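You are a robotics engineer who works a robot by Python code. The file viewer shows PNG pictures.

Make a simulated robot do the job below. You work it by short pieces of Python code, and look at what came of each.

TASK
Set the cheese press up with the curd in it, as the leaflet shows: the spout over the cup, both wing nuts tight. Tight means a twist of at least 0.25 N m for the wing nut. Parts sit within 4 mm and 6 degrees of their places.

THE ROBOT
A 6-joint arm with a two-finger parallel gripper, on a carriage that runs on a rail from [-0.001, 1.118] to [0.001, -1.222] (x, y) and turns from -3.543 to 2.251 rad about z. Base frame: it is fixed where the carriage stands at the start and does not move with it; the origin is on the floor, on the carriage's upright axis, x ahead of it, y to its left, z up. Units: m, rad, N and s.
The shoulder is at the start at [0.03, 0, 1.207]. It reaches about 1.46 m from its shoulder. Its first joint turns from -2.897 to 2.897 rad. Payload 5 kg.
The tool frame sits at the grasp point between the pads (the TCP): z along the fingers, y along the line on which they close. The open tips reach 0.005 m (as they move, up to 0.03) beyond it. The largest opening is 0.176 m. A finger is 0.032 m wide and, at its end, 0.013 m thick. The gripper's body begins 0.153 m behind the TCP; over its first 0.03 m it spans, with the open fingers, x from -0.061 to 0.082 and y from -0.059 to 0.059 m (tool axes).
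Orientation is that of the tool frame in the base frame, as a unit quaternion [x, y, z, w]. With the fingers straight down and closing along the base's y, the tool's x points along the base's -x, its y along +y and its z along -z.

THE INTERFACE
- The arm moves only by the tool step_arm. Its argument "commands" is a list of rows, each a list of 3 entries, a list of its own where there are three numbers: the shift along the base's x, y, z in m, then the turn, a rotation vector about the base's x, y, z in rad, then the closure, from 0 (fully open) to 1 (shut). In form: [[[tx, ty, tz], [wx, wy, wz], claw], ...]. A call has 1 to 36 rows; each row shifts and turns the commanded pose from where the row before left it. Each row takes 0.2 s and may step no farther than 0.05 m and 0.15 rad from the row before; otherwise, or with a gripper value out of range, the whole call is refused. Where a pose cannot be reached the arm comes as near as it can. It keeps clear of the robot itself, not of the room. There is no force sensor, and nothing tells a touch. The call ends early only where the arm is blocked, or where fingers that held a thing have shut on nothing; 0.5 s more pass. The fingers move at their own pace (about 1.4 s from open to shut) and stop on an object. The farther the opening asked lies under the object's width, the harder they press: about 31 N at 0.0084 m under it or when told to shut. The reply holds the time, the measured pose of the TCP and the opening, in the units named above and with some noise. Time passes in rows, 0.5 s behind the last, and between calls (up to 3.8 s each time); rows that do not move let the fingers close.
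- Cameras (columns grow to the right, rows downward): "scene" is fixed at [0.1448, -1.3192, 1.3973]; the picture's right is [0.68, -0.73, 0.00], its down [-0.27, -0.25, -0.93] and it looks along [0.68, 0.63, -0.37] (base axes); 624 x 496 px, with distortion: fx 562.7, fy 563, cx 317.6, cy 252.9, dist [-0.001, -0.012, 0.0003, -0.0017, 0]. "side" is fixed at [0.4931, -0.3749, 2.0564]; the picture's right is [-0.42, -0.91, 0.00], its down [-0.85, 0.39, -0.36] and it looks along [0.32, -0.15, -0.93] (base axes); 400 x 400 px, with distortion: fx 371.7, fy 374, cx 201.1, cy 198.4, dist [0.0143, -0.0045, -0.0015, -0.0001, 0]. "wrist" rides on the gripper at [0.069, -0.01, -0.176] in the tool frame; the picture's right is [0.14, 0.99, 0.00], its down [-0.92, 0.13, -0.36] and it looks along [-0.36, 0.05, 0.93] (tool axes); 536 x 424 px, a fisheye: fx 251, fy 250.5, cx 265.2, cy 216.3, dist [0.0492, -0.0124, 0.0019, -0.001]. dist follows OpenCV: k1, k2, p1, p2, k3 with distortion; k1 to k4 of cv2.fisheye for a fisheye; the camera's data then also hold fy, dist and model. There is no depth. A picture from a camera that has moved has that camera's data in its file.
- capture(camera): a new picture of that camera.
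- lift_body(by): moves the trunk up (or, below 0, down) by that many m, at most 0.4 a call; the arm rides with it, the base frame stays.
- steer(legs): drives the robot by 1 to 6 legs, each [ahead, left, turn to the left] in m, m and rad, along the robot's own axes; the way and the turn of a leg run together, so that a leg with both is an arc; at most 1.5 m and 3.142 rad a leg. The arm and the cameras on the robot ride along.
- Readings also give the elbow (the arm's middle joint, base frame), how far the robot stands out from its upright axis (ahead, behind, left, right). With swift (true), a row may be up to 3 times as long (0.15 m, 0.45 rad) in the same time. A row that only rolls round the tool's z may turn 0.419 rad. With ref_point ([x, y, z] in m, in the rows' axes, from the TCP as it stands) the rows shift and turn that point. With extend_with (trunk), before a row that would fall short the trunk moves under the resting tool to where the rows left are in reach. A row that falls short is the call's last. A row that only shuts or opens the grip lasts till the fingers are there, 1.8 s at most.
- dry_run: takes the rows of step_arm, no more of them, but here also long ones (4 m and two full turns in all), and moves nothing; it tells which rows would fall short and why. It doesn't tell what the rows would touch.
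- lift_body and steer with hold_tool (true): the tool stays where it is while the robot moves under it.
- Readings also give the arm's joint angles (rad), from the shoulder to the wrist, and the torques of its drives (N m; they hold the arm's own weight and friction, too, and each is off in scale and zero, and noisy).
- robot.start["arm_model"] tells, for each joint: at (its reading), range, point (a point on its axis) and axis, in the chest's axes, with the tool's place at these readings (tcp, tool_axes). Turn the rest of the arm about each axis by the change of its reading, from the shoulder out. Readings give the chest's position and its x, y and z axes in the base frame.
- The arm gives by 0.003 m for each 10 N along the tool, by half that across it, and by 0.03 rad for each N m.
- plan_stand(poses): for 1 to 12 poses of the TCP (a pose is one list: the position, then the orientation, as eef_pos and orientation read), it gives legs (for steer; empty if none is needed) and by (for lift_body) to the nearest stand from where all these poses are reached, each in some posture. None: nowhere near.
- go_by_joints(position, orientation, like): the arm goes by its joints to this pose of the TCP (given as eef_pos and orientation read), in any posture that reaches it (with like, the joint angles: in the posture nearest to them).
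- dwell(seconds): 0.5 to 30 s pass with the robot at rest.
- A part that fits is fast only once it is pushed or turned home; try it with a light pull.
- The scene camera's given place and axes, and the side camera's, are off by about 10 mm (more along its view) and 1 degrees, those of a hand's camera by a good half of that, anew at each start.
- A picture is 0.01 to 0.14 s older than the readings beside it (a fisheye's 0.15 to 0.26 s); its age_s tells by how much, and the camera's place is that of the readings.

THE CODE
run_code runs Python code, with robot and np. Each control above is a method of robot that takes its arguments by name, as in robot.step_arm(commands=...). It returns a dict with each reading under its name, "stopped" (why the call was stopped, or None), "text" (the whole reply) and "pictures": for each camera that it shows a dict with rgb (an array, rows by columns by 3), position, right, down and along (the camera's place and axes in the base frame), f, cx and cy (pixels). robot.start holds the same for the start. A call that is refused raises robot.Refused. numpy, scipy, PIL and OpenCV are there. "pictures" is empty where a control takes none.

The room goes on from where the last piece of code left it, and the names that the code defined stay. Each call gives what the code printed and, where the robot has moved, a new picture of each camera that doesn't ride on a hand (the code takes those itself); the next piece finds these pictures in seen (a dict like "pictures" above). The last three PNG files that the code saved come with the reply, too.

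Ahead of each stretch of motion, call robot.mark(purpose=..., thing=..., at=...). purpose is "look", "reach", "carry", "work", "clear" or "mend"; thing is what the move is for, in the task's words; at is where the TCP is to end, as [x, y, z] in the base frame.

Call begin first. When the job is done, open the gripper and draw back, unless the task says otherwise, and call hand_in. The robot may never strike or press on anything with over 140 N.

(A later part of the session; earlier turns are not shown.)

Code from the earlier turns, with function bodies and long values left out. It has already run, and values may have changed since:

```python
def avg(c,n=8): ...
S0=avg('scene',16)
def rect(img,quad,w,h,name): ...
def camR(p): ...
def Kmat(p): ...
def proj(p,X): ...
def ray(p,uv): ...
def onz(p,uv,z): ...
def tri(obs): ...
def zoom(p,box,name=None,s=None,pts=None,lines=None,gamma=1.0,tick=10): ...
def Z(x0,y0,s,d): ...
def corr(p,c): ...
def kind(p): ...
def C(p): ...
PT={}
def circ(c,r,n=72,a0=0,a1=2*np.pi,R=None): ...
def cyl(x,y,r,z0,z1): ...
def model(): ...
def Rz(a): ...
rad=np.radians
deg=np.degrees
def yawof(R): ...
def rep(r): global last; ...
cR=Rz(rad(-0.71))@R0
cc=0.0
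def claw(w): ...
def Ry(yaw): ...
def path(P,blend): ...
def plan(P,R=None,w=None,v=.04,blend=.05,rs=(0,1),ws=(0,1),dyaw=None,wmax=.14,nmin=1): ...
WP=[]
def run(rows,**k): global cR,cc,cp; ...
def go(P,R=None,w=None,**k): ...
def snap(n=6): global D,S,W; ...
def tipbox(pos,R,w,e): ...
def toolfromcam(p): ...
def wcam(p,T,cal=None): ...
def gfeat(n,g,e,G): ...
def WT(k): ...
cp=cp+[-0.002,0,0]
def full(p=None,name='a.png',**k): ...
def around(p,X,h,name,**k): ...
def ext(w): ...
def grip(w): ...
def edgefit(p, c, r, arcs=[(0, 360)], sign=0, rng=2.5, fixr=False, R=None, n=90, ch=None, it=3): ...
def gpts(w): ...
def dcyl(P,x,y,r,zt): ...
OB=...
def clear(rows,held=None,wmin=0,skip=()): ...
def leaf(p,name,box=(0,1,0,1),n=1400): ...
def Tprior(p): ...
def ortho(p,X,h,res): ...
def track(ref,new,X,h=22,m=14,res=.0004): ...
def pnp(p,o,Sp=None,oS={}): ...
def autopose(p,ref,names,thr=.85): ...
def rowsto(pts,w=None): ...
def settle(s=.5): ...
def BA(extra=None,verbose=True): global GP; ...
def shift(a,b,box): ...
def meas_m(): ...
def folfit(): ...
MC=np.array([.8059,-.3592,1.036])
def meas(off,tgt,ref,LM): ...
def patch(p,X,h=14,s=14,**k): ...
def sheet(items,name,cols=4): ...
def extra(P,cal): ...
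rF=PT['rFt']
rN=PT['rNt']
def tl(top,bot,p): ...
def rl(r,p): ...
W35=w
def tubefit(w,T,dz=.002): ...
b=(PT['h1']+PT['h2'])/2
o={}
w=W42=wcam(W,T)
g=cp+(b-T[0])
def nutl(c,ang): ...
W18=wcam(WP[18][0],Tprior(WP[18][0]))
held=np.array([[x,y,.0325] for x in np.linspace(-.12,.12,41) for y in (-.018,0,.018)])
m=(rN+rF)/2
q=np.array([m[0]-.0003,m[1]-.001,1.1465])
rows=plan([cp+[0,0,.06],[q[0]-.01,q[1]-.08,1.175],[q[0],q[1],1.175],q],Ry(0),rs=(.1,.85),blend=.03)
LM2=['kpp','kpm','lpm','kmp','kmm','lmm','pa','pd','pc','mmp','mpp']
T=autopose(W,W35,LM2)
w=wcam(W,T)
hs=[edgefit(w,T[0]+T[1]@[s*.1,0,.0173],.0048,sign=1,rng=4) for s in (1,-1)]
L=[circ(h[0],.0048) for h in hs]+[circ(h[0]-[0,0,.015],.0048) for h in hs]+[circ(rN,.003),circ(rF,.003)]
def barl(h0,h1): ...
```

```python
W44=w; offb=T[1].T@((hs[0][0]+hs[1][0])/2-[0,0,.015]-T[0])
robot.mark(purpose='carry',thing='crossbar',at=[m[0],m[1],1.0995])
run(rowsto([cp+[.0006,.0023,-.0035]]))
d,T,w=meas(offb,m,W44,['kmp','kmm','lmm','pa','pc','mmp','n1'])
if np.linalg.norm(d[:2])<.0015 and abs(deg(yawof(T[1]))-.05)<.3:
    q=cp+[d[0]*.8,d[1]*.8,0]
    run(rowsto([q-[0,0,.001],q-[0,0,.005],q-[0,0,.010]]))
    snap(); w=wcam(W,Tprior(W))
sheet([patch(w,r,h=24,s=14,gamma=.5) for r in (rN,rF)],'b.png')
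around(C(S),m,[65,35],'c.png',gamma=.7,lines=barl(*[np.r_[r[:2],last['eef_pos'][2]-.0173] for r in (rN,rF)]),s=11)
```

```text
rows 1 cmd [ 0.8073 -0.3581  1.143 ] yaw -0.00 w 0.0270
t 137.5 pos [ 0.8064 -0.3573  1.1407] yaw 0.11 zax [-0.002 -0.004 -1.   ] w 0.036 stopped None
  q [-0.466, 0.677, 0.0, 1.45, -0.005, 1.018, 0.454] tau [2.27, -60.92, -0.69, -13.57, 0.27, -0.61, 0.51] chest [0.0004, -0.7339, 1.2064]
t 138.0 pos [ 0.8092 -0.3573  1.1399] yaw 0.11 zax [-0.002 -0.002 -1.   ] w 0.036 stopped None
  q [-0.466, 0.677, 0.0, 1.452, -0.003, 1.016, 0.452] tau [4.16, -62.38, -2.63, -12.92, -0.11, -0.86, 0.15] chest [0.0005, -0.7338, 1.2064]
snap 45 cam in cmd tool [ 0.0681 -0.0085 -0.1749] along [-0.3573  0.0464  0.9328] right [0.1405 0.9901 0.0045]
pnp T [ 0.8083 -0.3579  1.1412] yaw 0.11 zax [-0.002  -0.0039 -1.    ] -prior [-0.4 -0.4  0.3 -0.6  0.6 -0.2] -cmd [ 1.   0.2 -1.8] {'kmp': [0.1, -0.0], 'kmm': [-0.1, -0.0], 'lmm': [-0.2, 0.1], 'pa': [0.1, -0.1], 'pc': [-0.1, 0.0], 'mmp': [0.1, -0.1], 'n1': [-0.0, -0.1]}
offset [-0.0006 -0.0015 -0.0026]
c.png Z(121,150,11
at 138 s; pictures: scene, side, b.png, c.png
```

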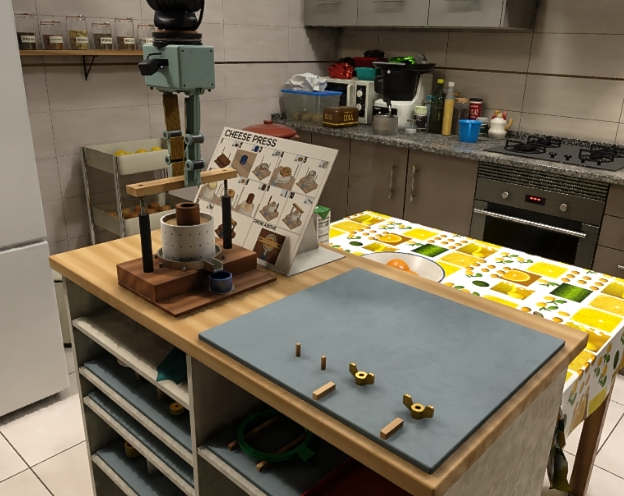

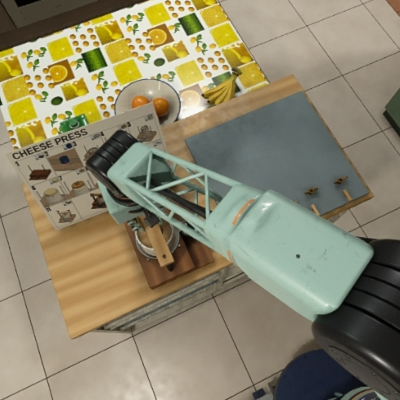

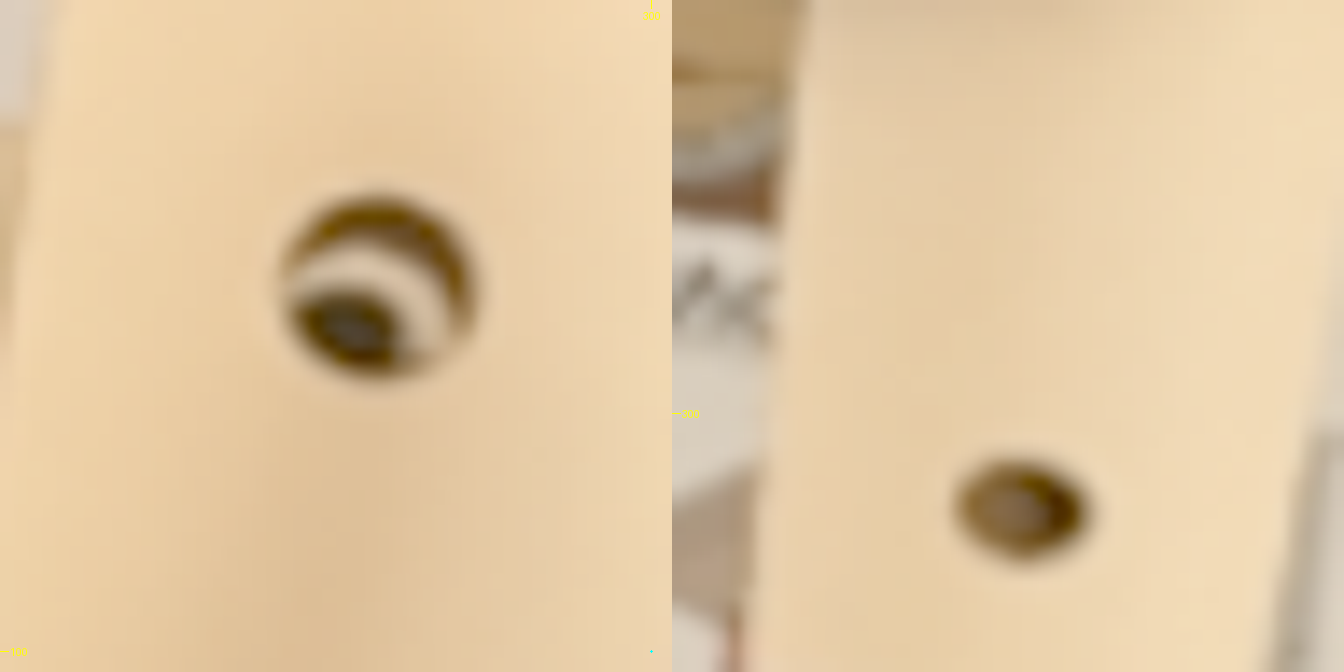

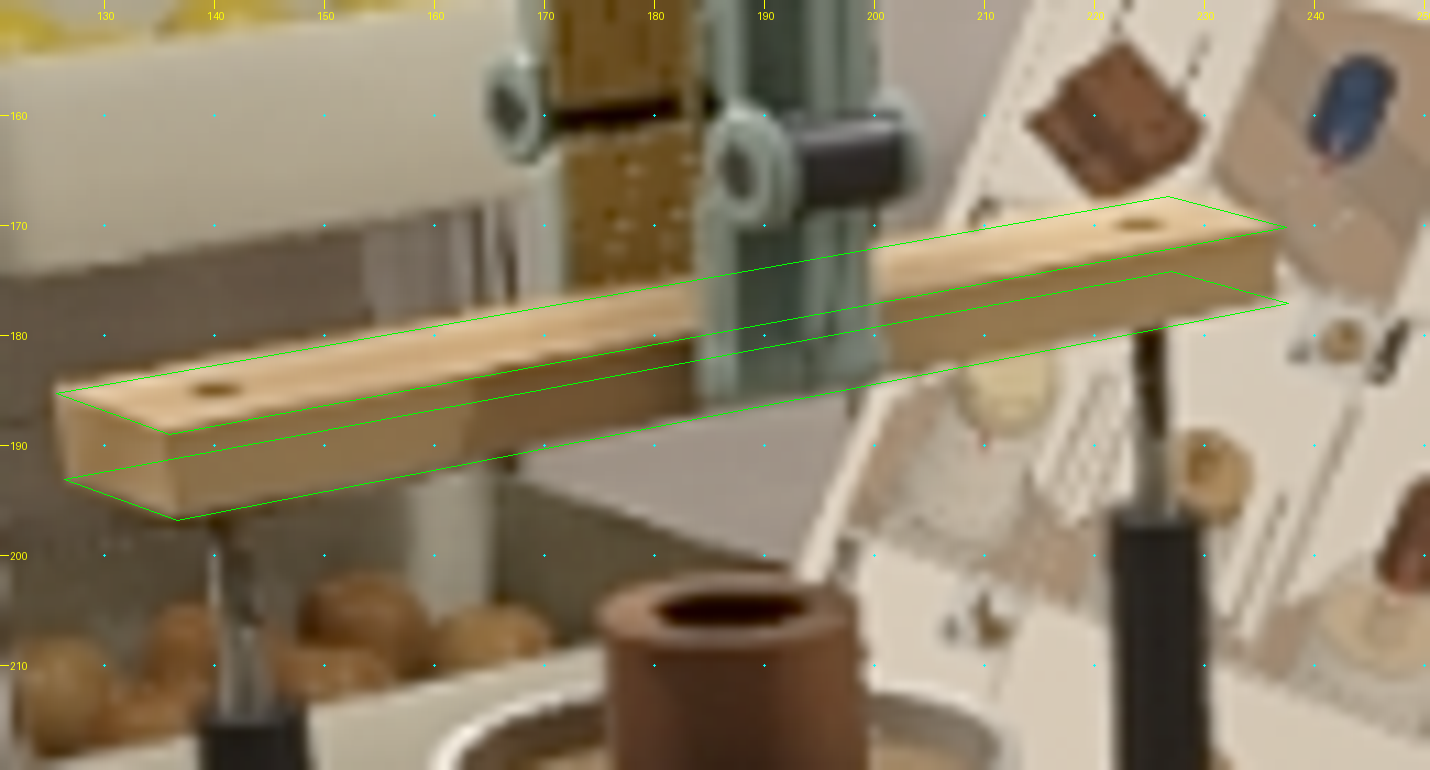

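```python
q=cp+[-.0003,-.001,0]
robot.mark(purpose='carry',thing='crossbar',at=[m[0],m[1],1.0995])
run(rowsto([q-[0,0,.0005],q-[0,0,.004],q-[0,0,.009]]))
d,T,w=meas(offb,m,W44,['kmp','kmm','lmm','pa','pc','mmp','n1'])
hs=[edgefit(w,T[0]+T[1]@[s*.1,0,.0173],.0048,sign=1,rng=4) for s in (1,-1)]; print(hs)
sheet([patch(w,r,h=24,s=14,gamma=.5,lines=[circ(rN,.003)]) for r in (rN,rF)],'b.png')
around(C(S),m,[65,35],'c.png',gamma=.7,lines=barl(*[np.r_[r[:2],T[0][2]-.0173] for r in (rN,rF)]),s=11)
```

```text
rows 3 cmd [ 0.807  -0.3591  1.134 ] yaw -0.00 w 0.0270
t 139.0 pos [ 0.8085 -0.3576  1.1304] yaw -0.11 zax [-0.    -0.006 -1.   ] w 0.036 stopped None
  q [-0.466, 0.686, 0.0, 1.459, -0.005, 1.0, 0.456] tau [3.82, -63.2, -0.21, -14.95, 0.45, -0.41, 0.24] chest [0.0005, -0.7339, 1.2065]
t 139.5 pos [ 0.8083 -0.3575  1.1305] yaw -0.11 zax [-0.002 -0.006 -1.   ] w 0.036 stopped None
  q [-0.466, 0.686, 0.0, 1.459, -0.005, 1.0, 0.457] tau [4.16, -64.7, -3.65, -14.51, 0.66, -0.96, -0.1] chest [0.0005, -0.7339, 1.2064]
snap 46 cam in cmd tool [ 0.0672 -0.0073 -0.1722] along [-0.3574  0.0449  0.9329] right [0.1361 0.9907 0.0044]
pnp T [ 0.8084 -0.358   1.1309] yaw -0.10 zax [-0.0018 -0.0059 -1.    ] -prior [-0.  -0.4  0.6 -0.6  0.3  0.3] -cmd [ 1.5  1.1 -3.1] {'kmp': [0.2, -0.0], 'kmm': [-0.2, -0.1], 'lmm': [-0.1, 0.0], 'pa': [0.1, 0.0], 'pc': [-0.1, 0.1], 'mmp': [-0.0, 0.1], 'n1': [-0.0, -0.1]}
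offset [-0.0008 -0.0013  0.0077]
[(array([ 0.7077, -0.3577,  1.1137]), np.float64(0.004879084531332519), np.float64(0.05924496858944395)), (array([ 0.9081, -0.3585,  1.1134]), np.float64(0.004627771188500737), np.float64(0.06557275041631772))]
c.png Z(121,150,11
at 139 s; pictures: scene, side, b.png, c.png
```

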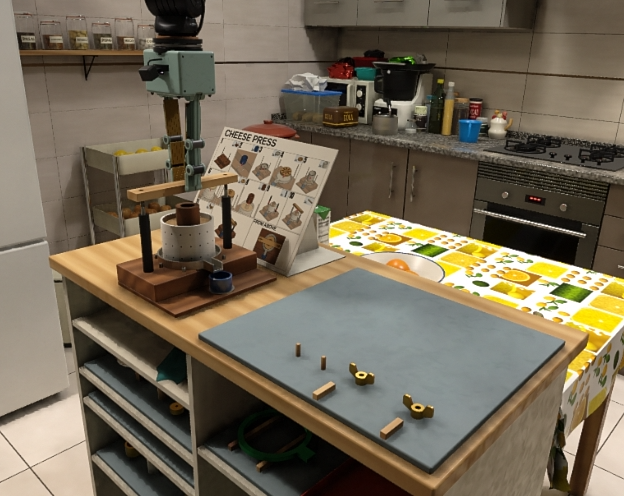

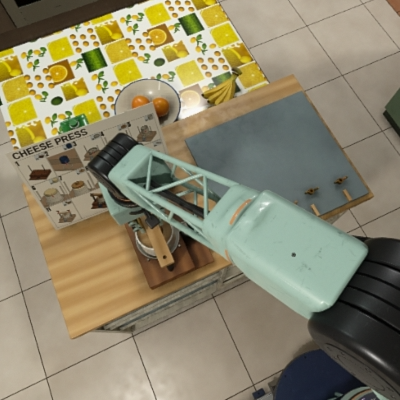

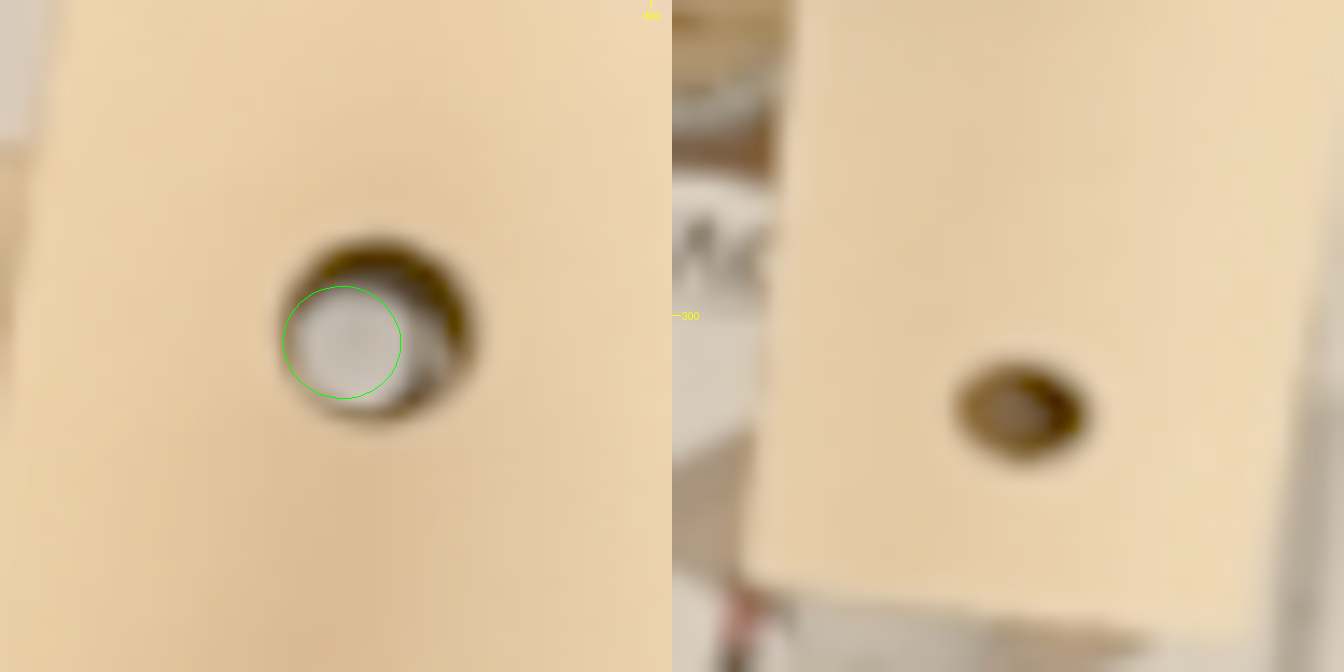

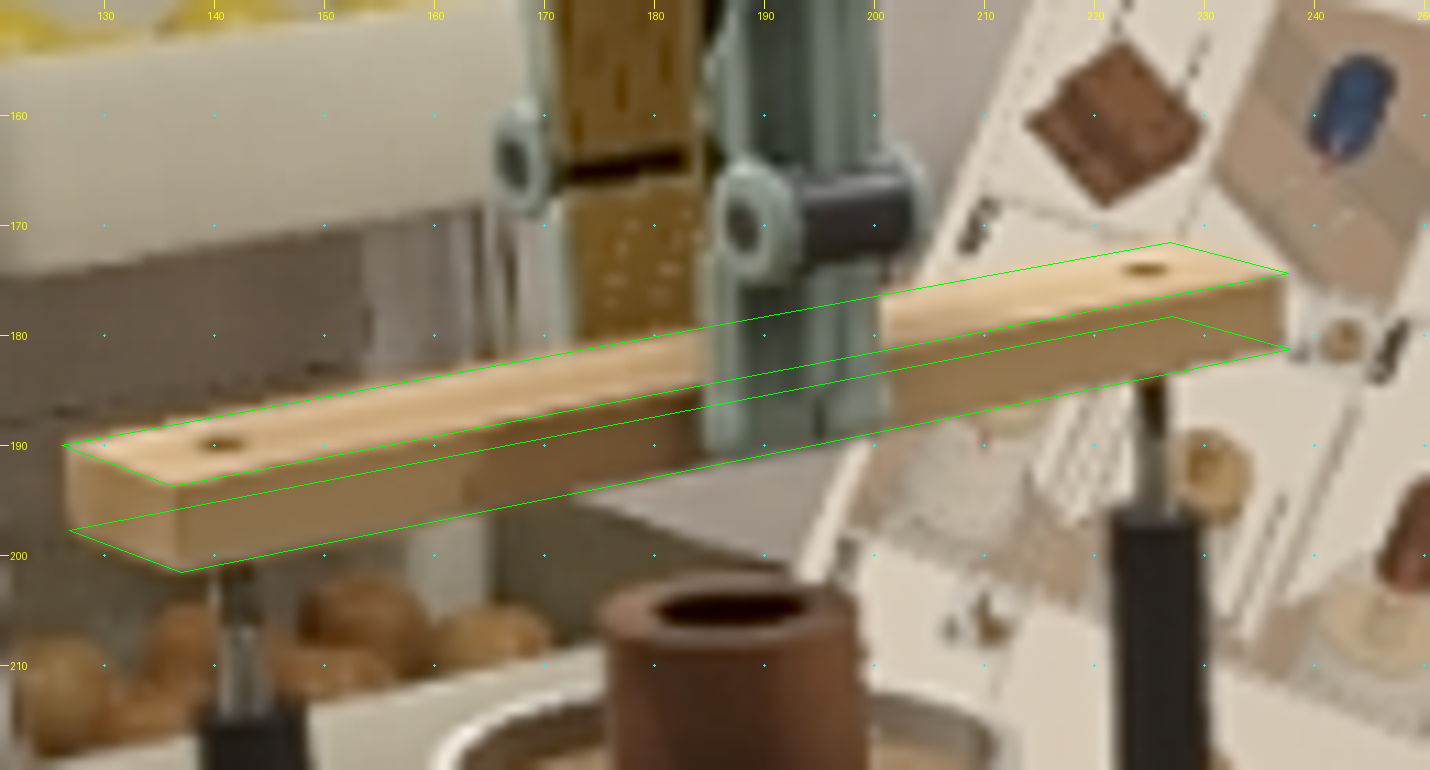

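```python
q=cp+[-.0005,-.0006,0]
robot.mark(purpose='carry',thing='crossbar',at=[q[0],q[1],1.100])
run(rowsto([[*q[:2],z] for z in (1.129,1.12,1.111,1.104,1.100)]))
d,T,w=meas(offb,m,W44,['kmp','kmm','lmm','pa','pc','mmp','n1'])
hs=[edgefit(w,T[0]+T[1]@[s*.1,0,.0173],.0048,sign=1,rng=4) for s in (1,-1)]; print(hs)
W47=w
sheet([patch(w,r,h=24,s=14,gamma=.7,lines=[circ(r,.003)]) for r in (rN,rF)],'b.png')
around(C(S),m,[65,35],'c.png',gamma=.7,lines=barl(*[np.r_[r[:2],1.081] for r in (rN,rF)]),s=11)
```

```text
rows 5 cmd [ 0.8065 -0.3597  1.1   ] yaw -0.00 w 0.0270
t 140.8 pos [ 0.8079 -0.3592  1.0995] yaw 0.00 zax [-0.014   0.     -0.9999] w 0.036 stopped None
  q [-0.463, 0.712, 0.0, 1.478, 0.003, 0.963, 0.447] tau [2.98, -61.48, 0.13, -13.84, 0.04, -1.37, 0.47] chest [0.0004, -0.7339, 1.2064]
t 141.3 pos [ 0.8079 -0.3592  1.0996] yaw 0.00 zax [-0.012   0.     -0.9999] w 0.036 stopped None
  q [-0.463, 0.712, 0.0, 1.48, 0.003, 0.96, 0.447] tau [1.95, -61.62, -3.24, -13.17, 0.52, -1.01, 0.27] chest [0.0005, -0.7339, 1.2064]
snap 47 cam in cmd tool [ 0.0649 -0.0083 -0.1771] along [-0.3487  0.0489  0.9359] right [ 0.1366  0.9906 -0.001 ]
pnp T [ 0.8082 -0.3589  1.1002] yaw -0.00 zax [-0.0111 -0.0004 -0.9999] -prior [-0.1 -0.   0.2 -0.2 -0.   0.7] -cmd [1.7 0.8 0.2] {'kmp': [0.1, -0.1], 'kmm': [0.0, -0.2], 'lmm': [-0.3, 0.5], 'pa': [0.0, 0.1], 'pc': [0.2, -0.2], 'mmp': [-0.1, 0.1], 'n1': [0.0, -0.1]}
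offset [-0.0003 -0.0006  0.0383]
[(array([ 0.7074, -0.3588,  1.0841]), np.float64(0.005142444976486573), np.float64(0.0538563206477934)), (array([ 0.9085, -0.3582,  1.0818]), np.float64(0.004385021631193296), np.float64(0.12077841313983219))]
c.png Z(121,150,11
at 141 s; pictures: scene, side, b.png, c.png
```

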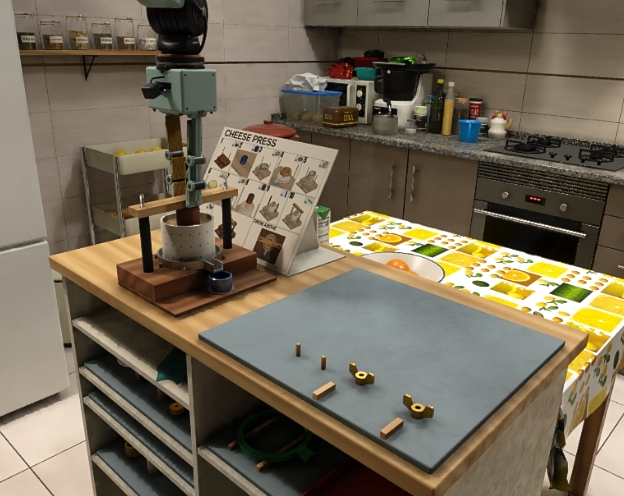

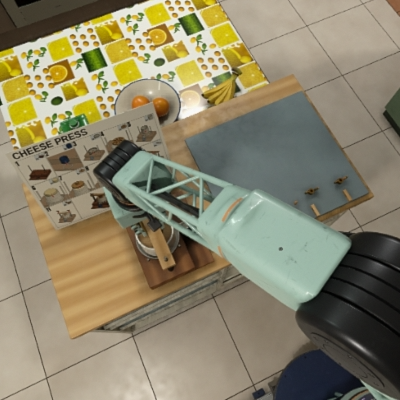

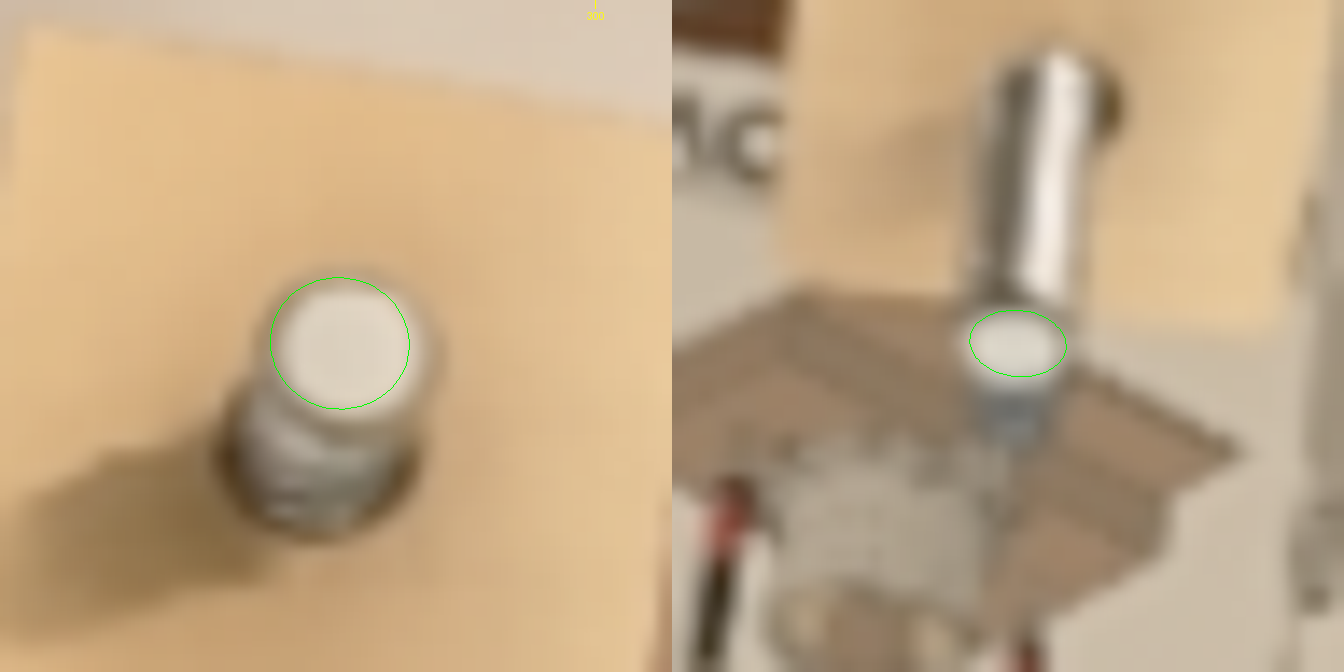

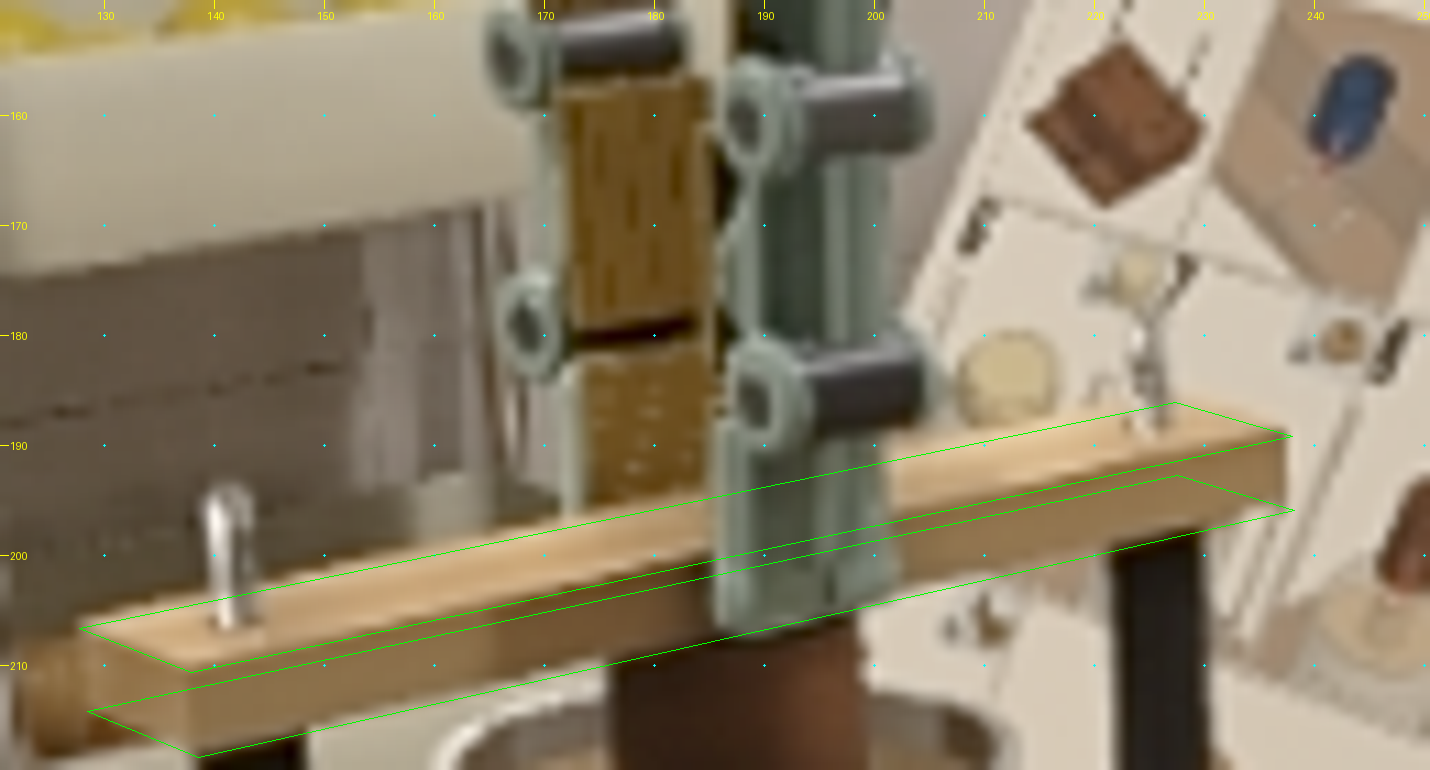

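```python
import inspect
print(cp, yawof(cR), cc)
print({k:v for k,v in last.items() if k not in ('pictures','text')})
```

```text
[ 0.8065 -0.3597  1.1   ] -5.091840898094515e-16 0.8465909090909091
{'stopped': None, 'clock': 141.3, 'eef_pos': [0.8079, -0.3592, 1.0996], 'orientation': [0.0, 1.0, 0.0, -0.006], 'grip_width': 0.036, 'joint angles': [-0.463, 0.712, 0.0, 1.48, 0.003, 0.96, 0.447], 'joint torques': [1.95, -61.62, -3.24, -13.17, 0.52, -1.01, 0.27], 'elbow': [0.4439, -0.5395, 1.6673], 'trunk travel left (down, up)': [-0.174, 0.176], 'robot x, y, heading': [0.001, -0.7347, -0.014], 'stands out': [0.875, 0.247, 2.084, 0.72], 'chest position': [0.0005, -0.7339, 1.2064], 'chest axes': [[0.9999, -0.013, 0.0], [0.013, 0.9999, 0.0], [0.0, 0.0, 1.0]]}
at 141 s; pictures: none, as the robot has not moved
```

```python
snap()
around(C(S),np.array([0.807,-0.36,1.05]),(90,70),'a.png',gamma=.8,lines=barl(np.r_[rN[:2],1.081],np.r_[rF[:2],1.081]))
full(name='b.png')
zoom(C(D),(0,0,400,400),'c.png',s=3,tick=20,gamma=.8)
print(OB); print(PT)
```

```text
snap 48 cam in cmd tool [ 0.0649 -0.0083 -0.1771] along [-0.3487  0.0489  0.9359] right [ 0.1366  0.9906 -0.001 ]
a.png Z(97,142,6
{'rN': (0.707, -0.3586, 0.0045, 1.105), 'rF': (0.9063, -0.3596, 0.0045, 1.105), 'cup': (0.8066, -0.461, 0.023, 0.941), 'n10': (np.float64(0.7498176457264624), np.float64(-0.8912648535815291), 0.006, 0.937), 'n11': (np.float64(0.7498176457264624), np.float64(-0.8812648535815291), 0.006, 0.937), 'n12': (np.float64(0.7498176457264624), np.float64(-0.871264853581529), 0.01, 0.937), 'n13': (np.float64(0.7498176457264624), np.float64(-0.861264853581529), 0.006, 0.937), 'n14': (np.float64(0.7498176457264624), np.float64(-0.851264853581529), 0.006, 0.937), 'n20': (np.float64(0.7420028023882119), np.float64(-0.9962563613012397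), 0.006, 0.937), 'n21': (np.float64(0.7420028023882119), np.float64(-0.9862563613012397), 0.006, 0.937), 'n22': (np.float64(0.7420028023882119), np.float64(-0.9762563613012397), 0.01, 0.937), 'n23': (np.float64(0.7420028023882119), np.float64(-0.9662563613012397), 0.006, 0.937), 'n24': (np.float64(0.7420028023882119), np.float64(-0.9562563613012397), 0.006, 0.937), 'tray': (0.807, -0.359, 0.066, 0.9655), 'mould': (np.float64(0.8055), np.float64(-0.3593), 0.0545, np.float64(1.036)), 'knob': (np.float64(0.8059), np.float64(-0.3592), 0.0237, 1.066)}
{'Tpm': array([ 1.1886, -1.0594,  0.8971]), 'blk': array([ 0.7194, -0.647 ,  0.95  ]), 'bmm': array([ 0.67  , -1.0332,  0.9352]), 'bmp': array([ 0.6702, -0.7922,  0.9339]), 'bpm': array([ 0.707 , -1.0324,  0.9345]), 'bpp': array([ 0.7072, -0.792 ,  0.9346]), 'curd': array([ 0.9576, -0.709 ,  0.9568]), 'disc': array([ 0.8238, -0.8664,  0.9227]), 'h1': array([ 0.6879, -0.8114,  0.9362]), 'h2': array([ 0.688 , -1.0114,  0.9362]), 'kmm': array([ 0.6798, -0.4261,  0.9469]), 'knob': array([ 0.8946, -0.5679,  0.9441]), 'kpm': array([ 0.9333, -0.4274,  0.947 ]), 'kpp': array([ 0.9346, -0.2833,  0.947 ]), 'lmm': array([ 0.6788, -0.4901,  0.9078]), 'lpm': array([ 0.9338, -0.4909,  0.9078]), 'mmp': array([ 0.6656, -0.5774,  0.9065]), 'mpm': array([ 1.1041, -1.0449,  0.9099]), 'n1': array([ 0.7489, -0.8715,  0.9236]), 'n2': array([ 0.741 , -0.9764,  0.9235]), 'pa': array([ 0.7574, -0.309 ,  0.956 ]), 'pb': array([ 0.7361, -0.3591,  0.956 ]), 'pc': array([ 0.7568, -0.409 ,  0.956 ]), 'pd': array([ 0.8575, -0.3091,  0.9559]), 'pe': array([ 0.8777, -0.3601,  0.956 ]), 'pf': array([ 0.8567, -0.4097,  0.9558]), 'rFb': array([ 0.9064, -0.3595,  0.9481]), 'rFt': array([ 0.907 , -0.3596,  1.1067]), 'rNb': array([ 0.7069, -0.3595,  0.9488]), 'rNt':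 array([ 0.707 , -0.3592,  1.1059]), 'ring': array([ 0.806 , -0.4617,  0.9129]), 't1': array([ 0.7356, -0.7513,  1.0284]), 't2': array([ 0.7357, -0.8063,  1.0282]), 'tpin': array([ 1.0824, -0.9096,  0.9196]), 'cup': array([ 0.8097, -0.7641,  0.9405]), 'mpp': array([ 1.1032, -0.5778,  0.91  ]), 'sp1': array([ 0.7958, -0.4487,  0.9796]), 'sp2': array([ 0.8167, -0.4484,  0.9805]), 'kmp': array([ 0.6805, -0.2815,  0.947 ])}
at 141 s; pictures: a.png, b.png, c.png
```

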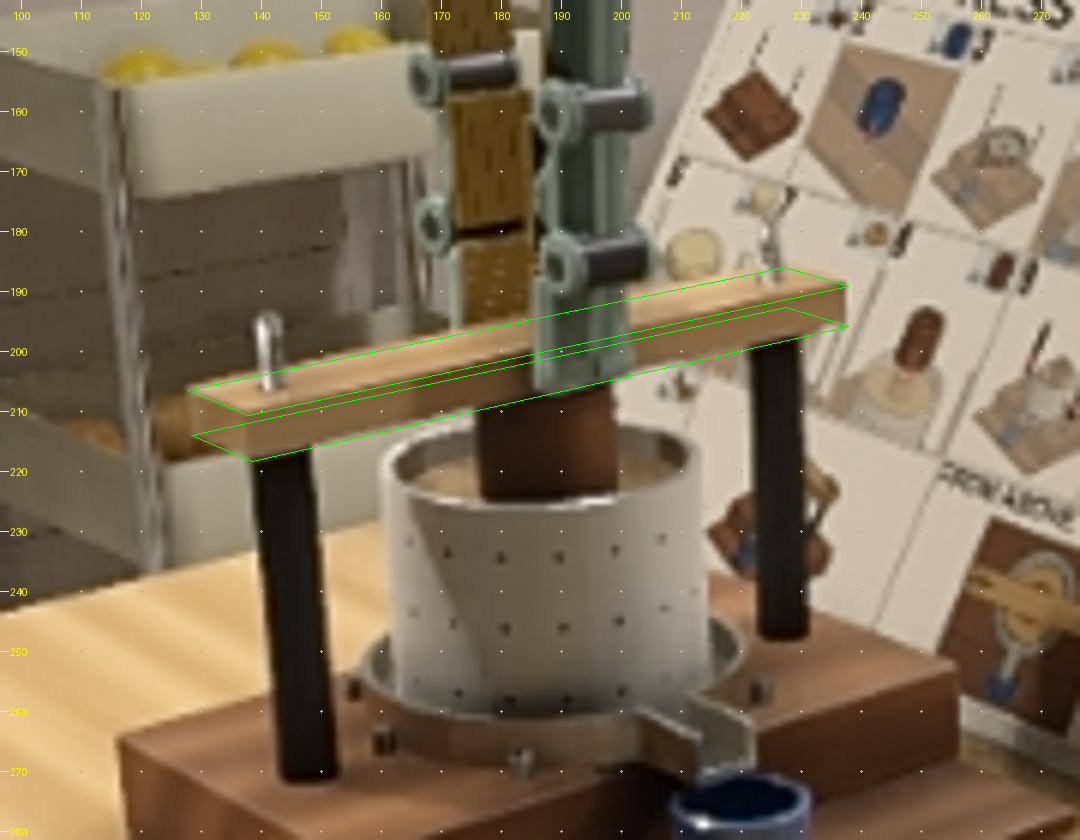

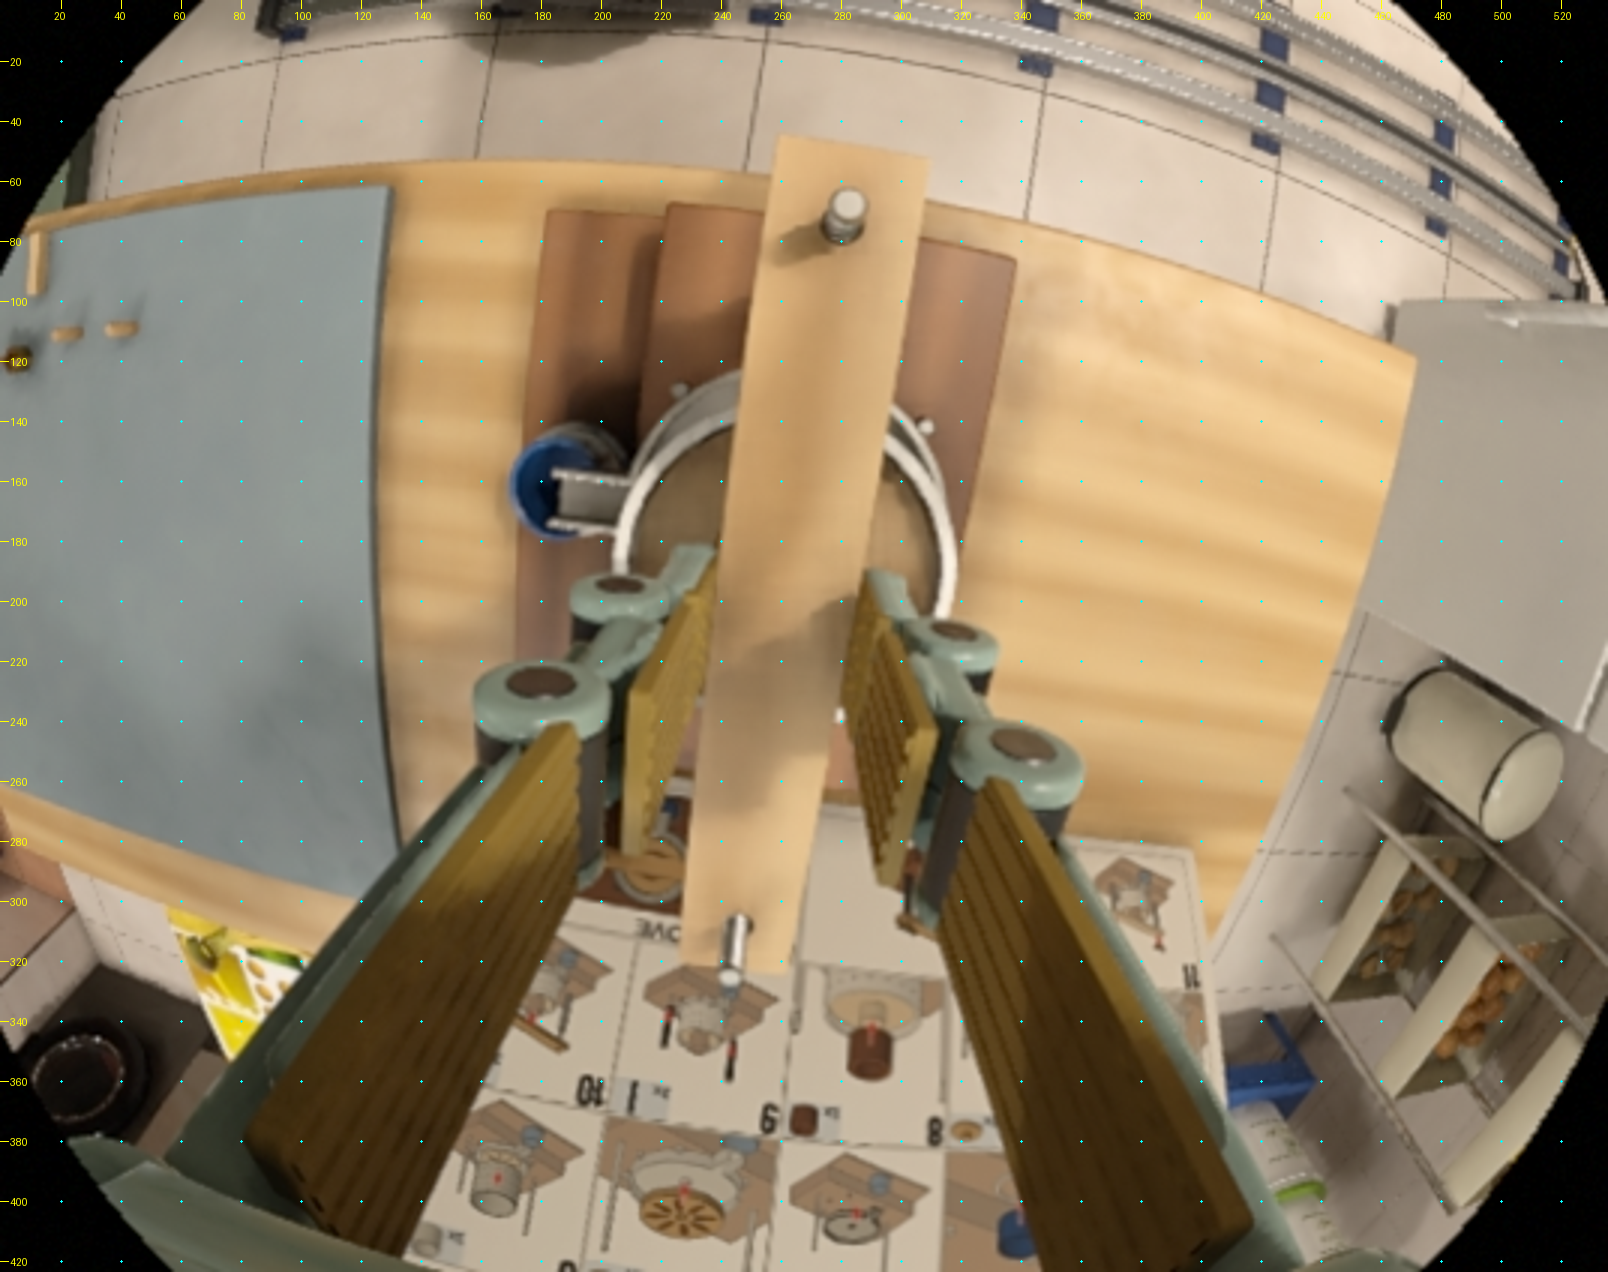

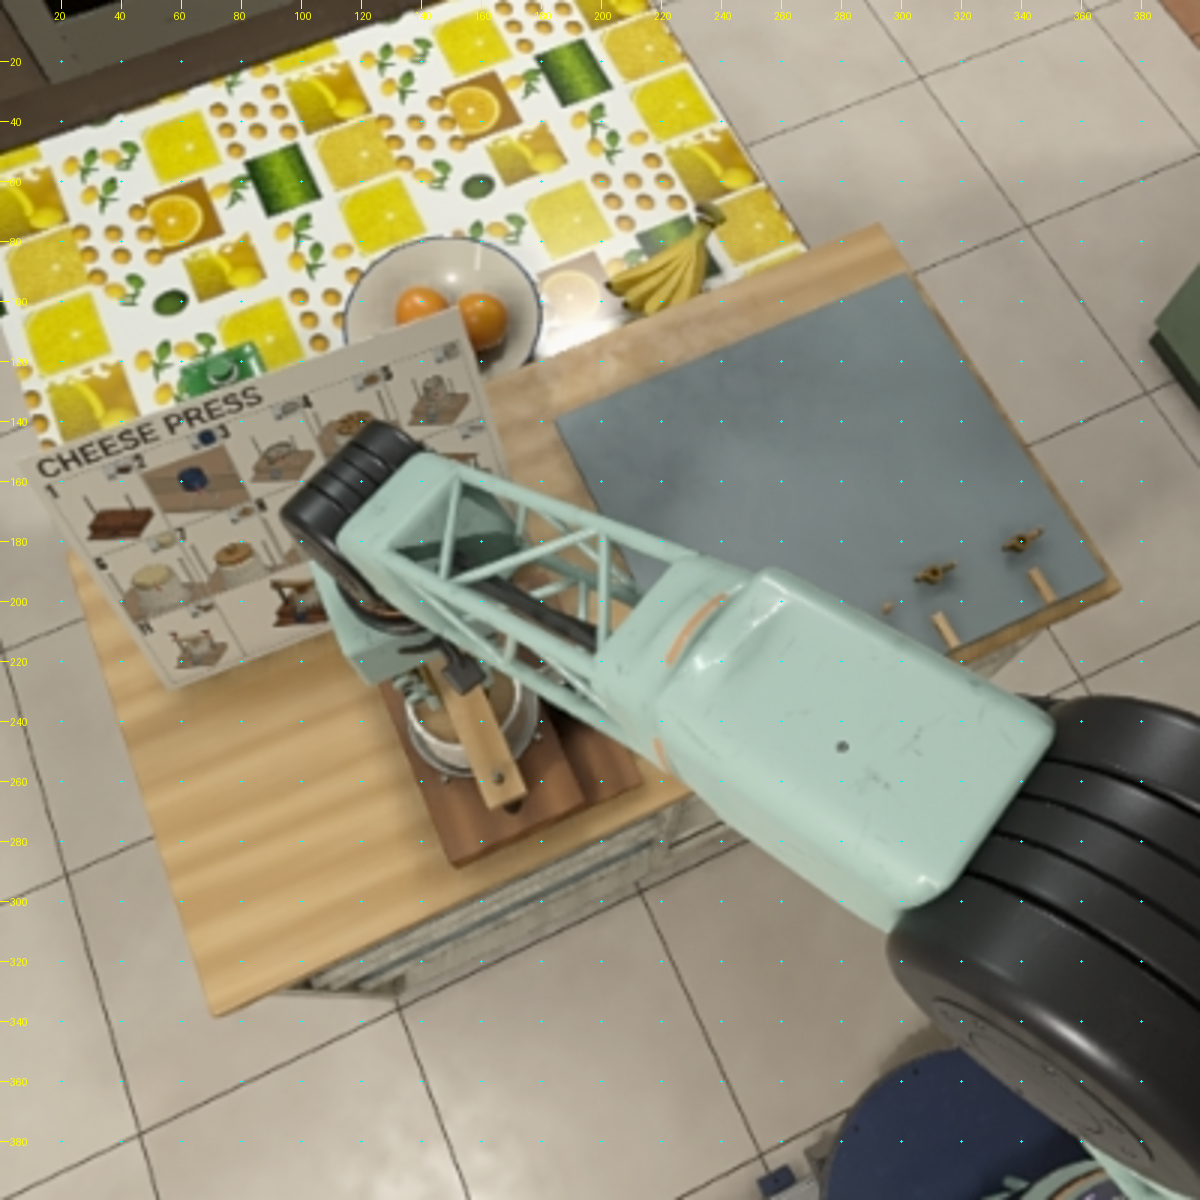

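```python
W48=wcam(W,autopose(W,W47,['kmp','kmm','lmm','pa','pc','mmp']))
n1=PT['n1']; hov=np.r_[n1[:2]-[.001,.001],.975]
robot.mark(purpose='clear',thing='crossbar',at=[cp[0],cp[1],1.14])
run(grip(.062))
rows=plan([[cp[0],cp[1],1.165],[.765,-.76,1.10],[hov[0],hov[1],1.03],hov],blend=.04)
clear(rows,skip=('knob',))
# finger vs. bar
p=cp.copy()
for t,_,_ in rows[:7]: p=p+t; print(p)
robot.mark(purpose='reach',thing='wing nut',at=[n1[0],n1[1],.947])
run(rows); settle(); snap()
around(C(S),np.array([0.807,-0.36,1.05]),(90,70),'a.png',gamma=.8,lines=barl(np.r_[rN[:2],1.081],np.r_[rF[:2],1.081]))
full(name='b.png')
around(C(W),n1,(60,45),'c.png',gamma=.7,lines=nutl(n1,90))
```

```text
pnp T [ 0.8083 -0.359   1.1001] yaw -0.02 zax [-0.0112 -0.0004 -0.9999] -prior [-0.1 -0.1  0.1 -0.2  0.1  0.4] -cmd [1.8 0.7 0.1] {'kmp': [-0.0, -0.0], 'kmm': [-0.0, 0.0], 'lmm': [-0.0, 0.0], 'pa': [0.1, 0.0], 'pc': [-0.0, -0.0], 'mmp': [-0.0, 0.0]}
rows 1 cmd [ 0.8065 -0.3597  1.1   ] yaw -0.00 w 0.0620
t 142.1 pos [ 0.8082 -0.3572  1.0994] yaw 0.00 zax [ 0.002 -0.002 -1.   ] w 0.062 stopped None
  q [-0.464, 0.707, 0.0, 1.491, -0.002, 0.942, 0.452] tau [2.85, -60.7, -3.8, -13.76, 0.22, -0.57, 0.16] chest [0.0005, -0.7338, 1.2064]
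clearance {'n10': (10, 17), 'n11': (18, 17), 'n12': (22, 17), 'n13': (16, 17), 'n14': (9, 17), 'n22': (49, 17), 'n23': (44, 17), 'n24': (34, 17), 'mould': (38, 0)} rows 18
[ 0.8065 -0.3597  1.1168]
[ 0.8059 -0.3658  1.1492]
[ 0.8023 -0.4005  1.1584]
[ 0.7984 -0.438   1.1523]
[ 0.7945 -0.4755  1.1462]
[ 0.7906 -0.513   1.1401]
[ 0.7867 -0.5505  1.134 ]
rows 18 cmd [ 0.7479 -0.8725  0.975 ] yaw -0.00 w 0.0620
t 146.3 pos [ 0.7497 -0.8683  0.9698] yaw 0.00 zax [ 0.002 -0.002 -1.   ] w 0.062 stopped None
  q [0.173, 0.688, 0.0, 1.904, -0.002, 0.548, -0.185] tau [4.26, -55.05, -1.97, -7.4, 0.32, -0.34, 0.1] chest [0.0005, -0.7338, 1.2065]
t 146.8 pos [ 0.7499 -0.8686  0.9695] yaw 0.00 zax [ 0.002 -0.002 -1.   ] w 0.062 stopped None
  q [0.173, 0.688, 0.0, 1.904, -0.002, 0.548, -0.183] tau [3.82, -55.84, -2.54, -8.91, 0.32, -0.87, 0.19] chest [0.0005, -0.7338, 1.2064]
snap 49 cam in cmd tool [ 0.0677 -0.008  -0.1709] along [-0.3597  0.0497  0.9317] right [0.1381 0.9904 0.0004]
a.png Z(97,142,6
c.png Z(200,152,10
at 147 s; pictures: scene, side, a.png, b.png, c.png
```

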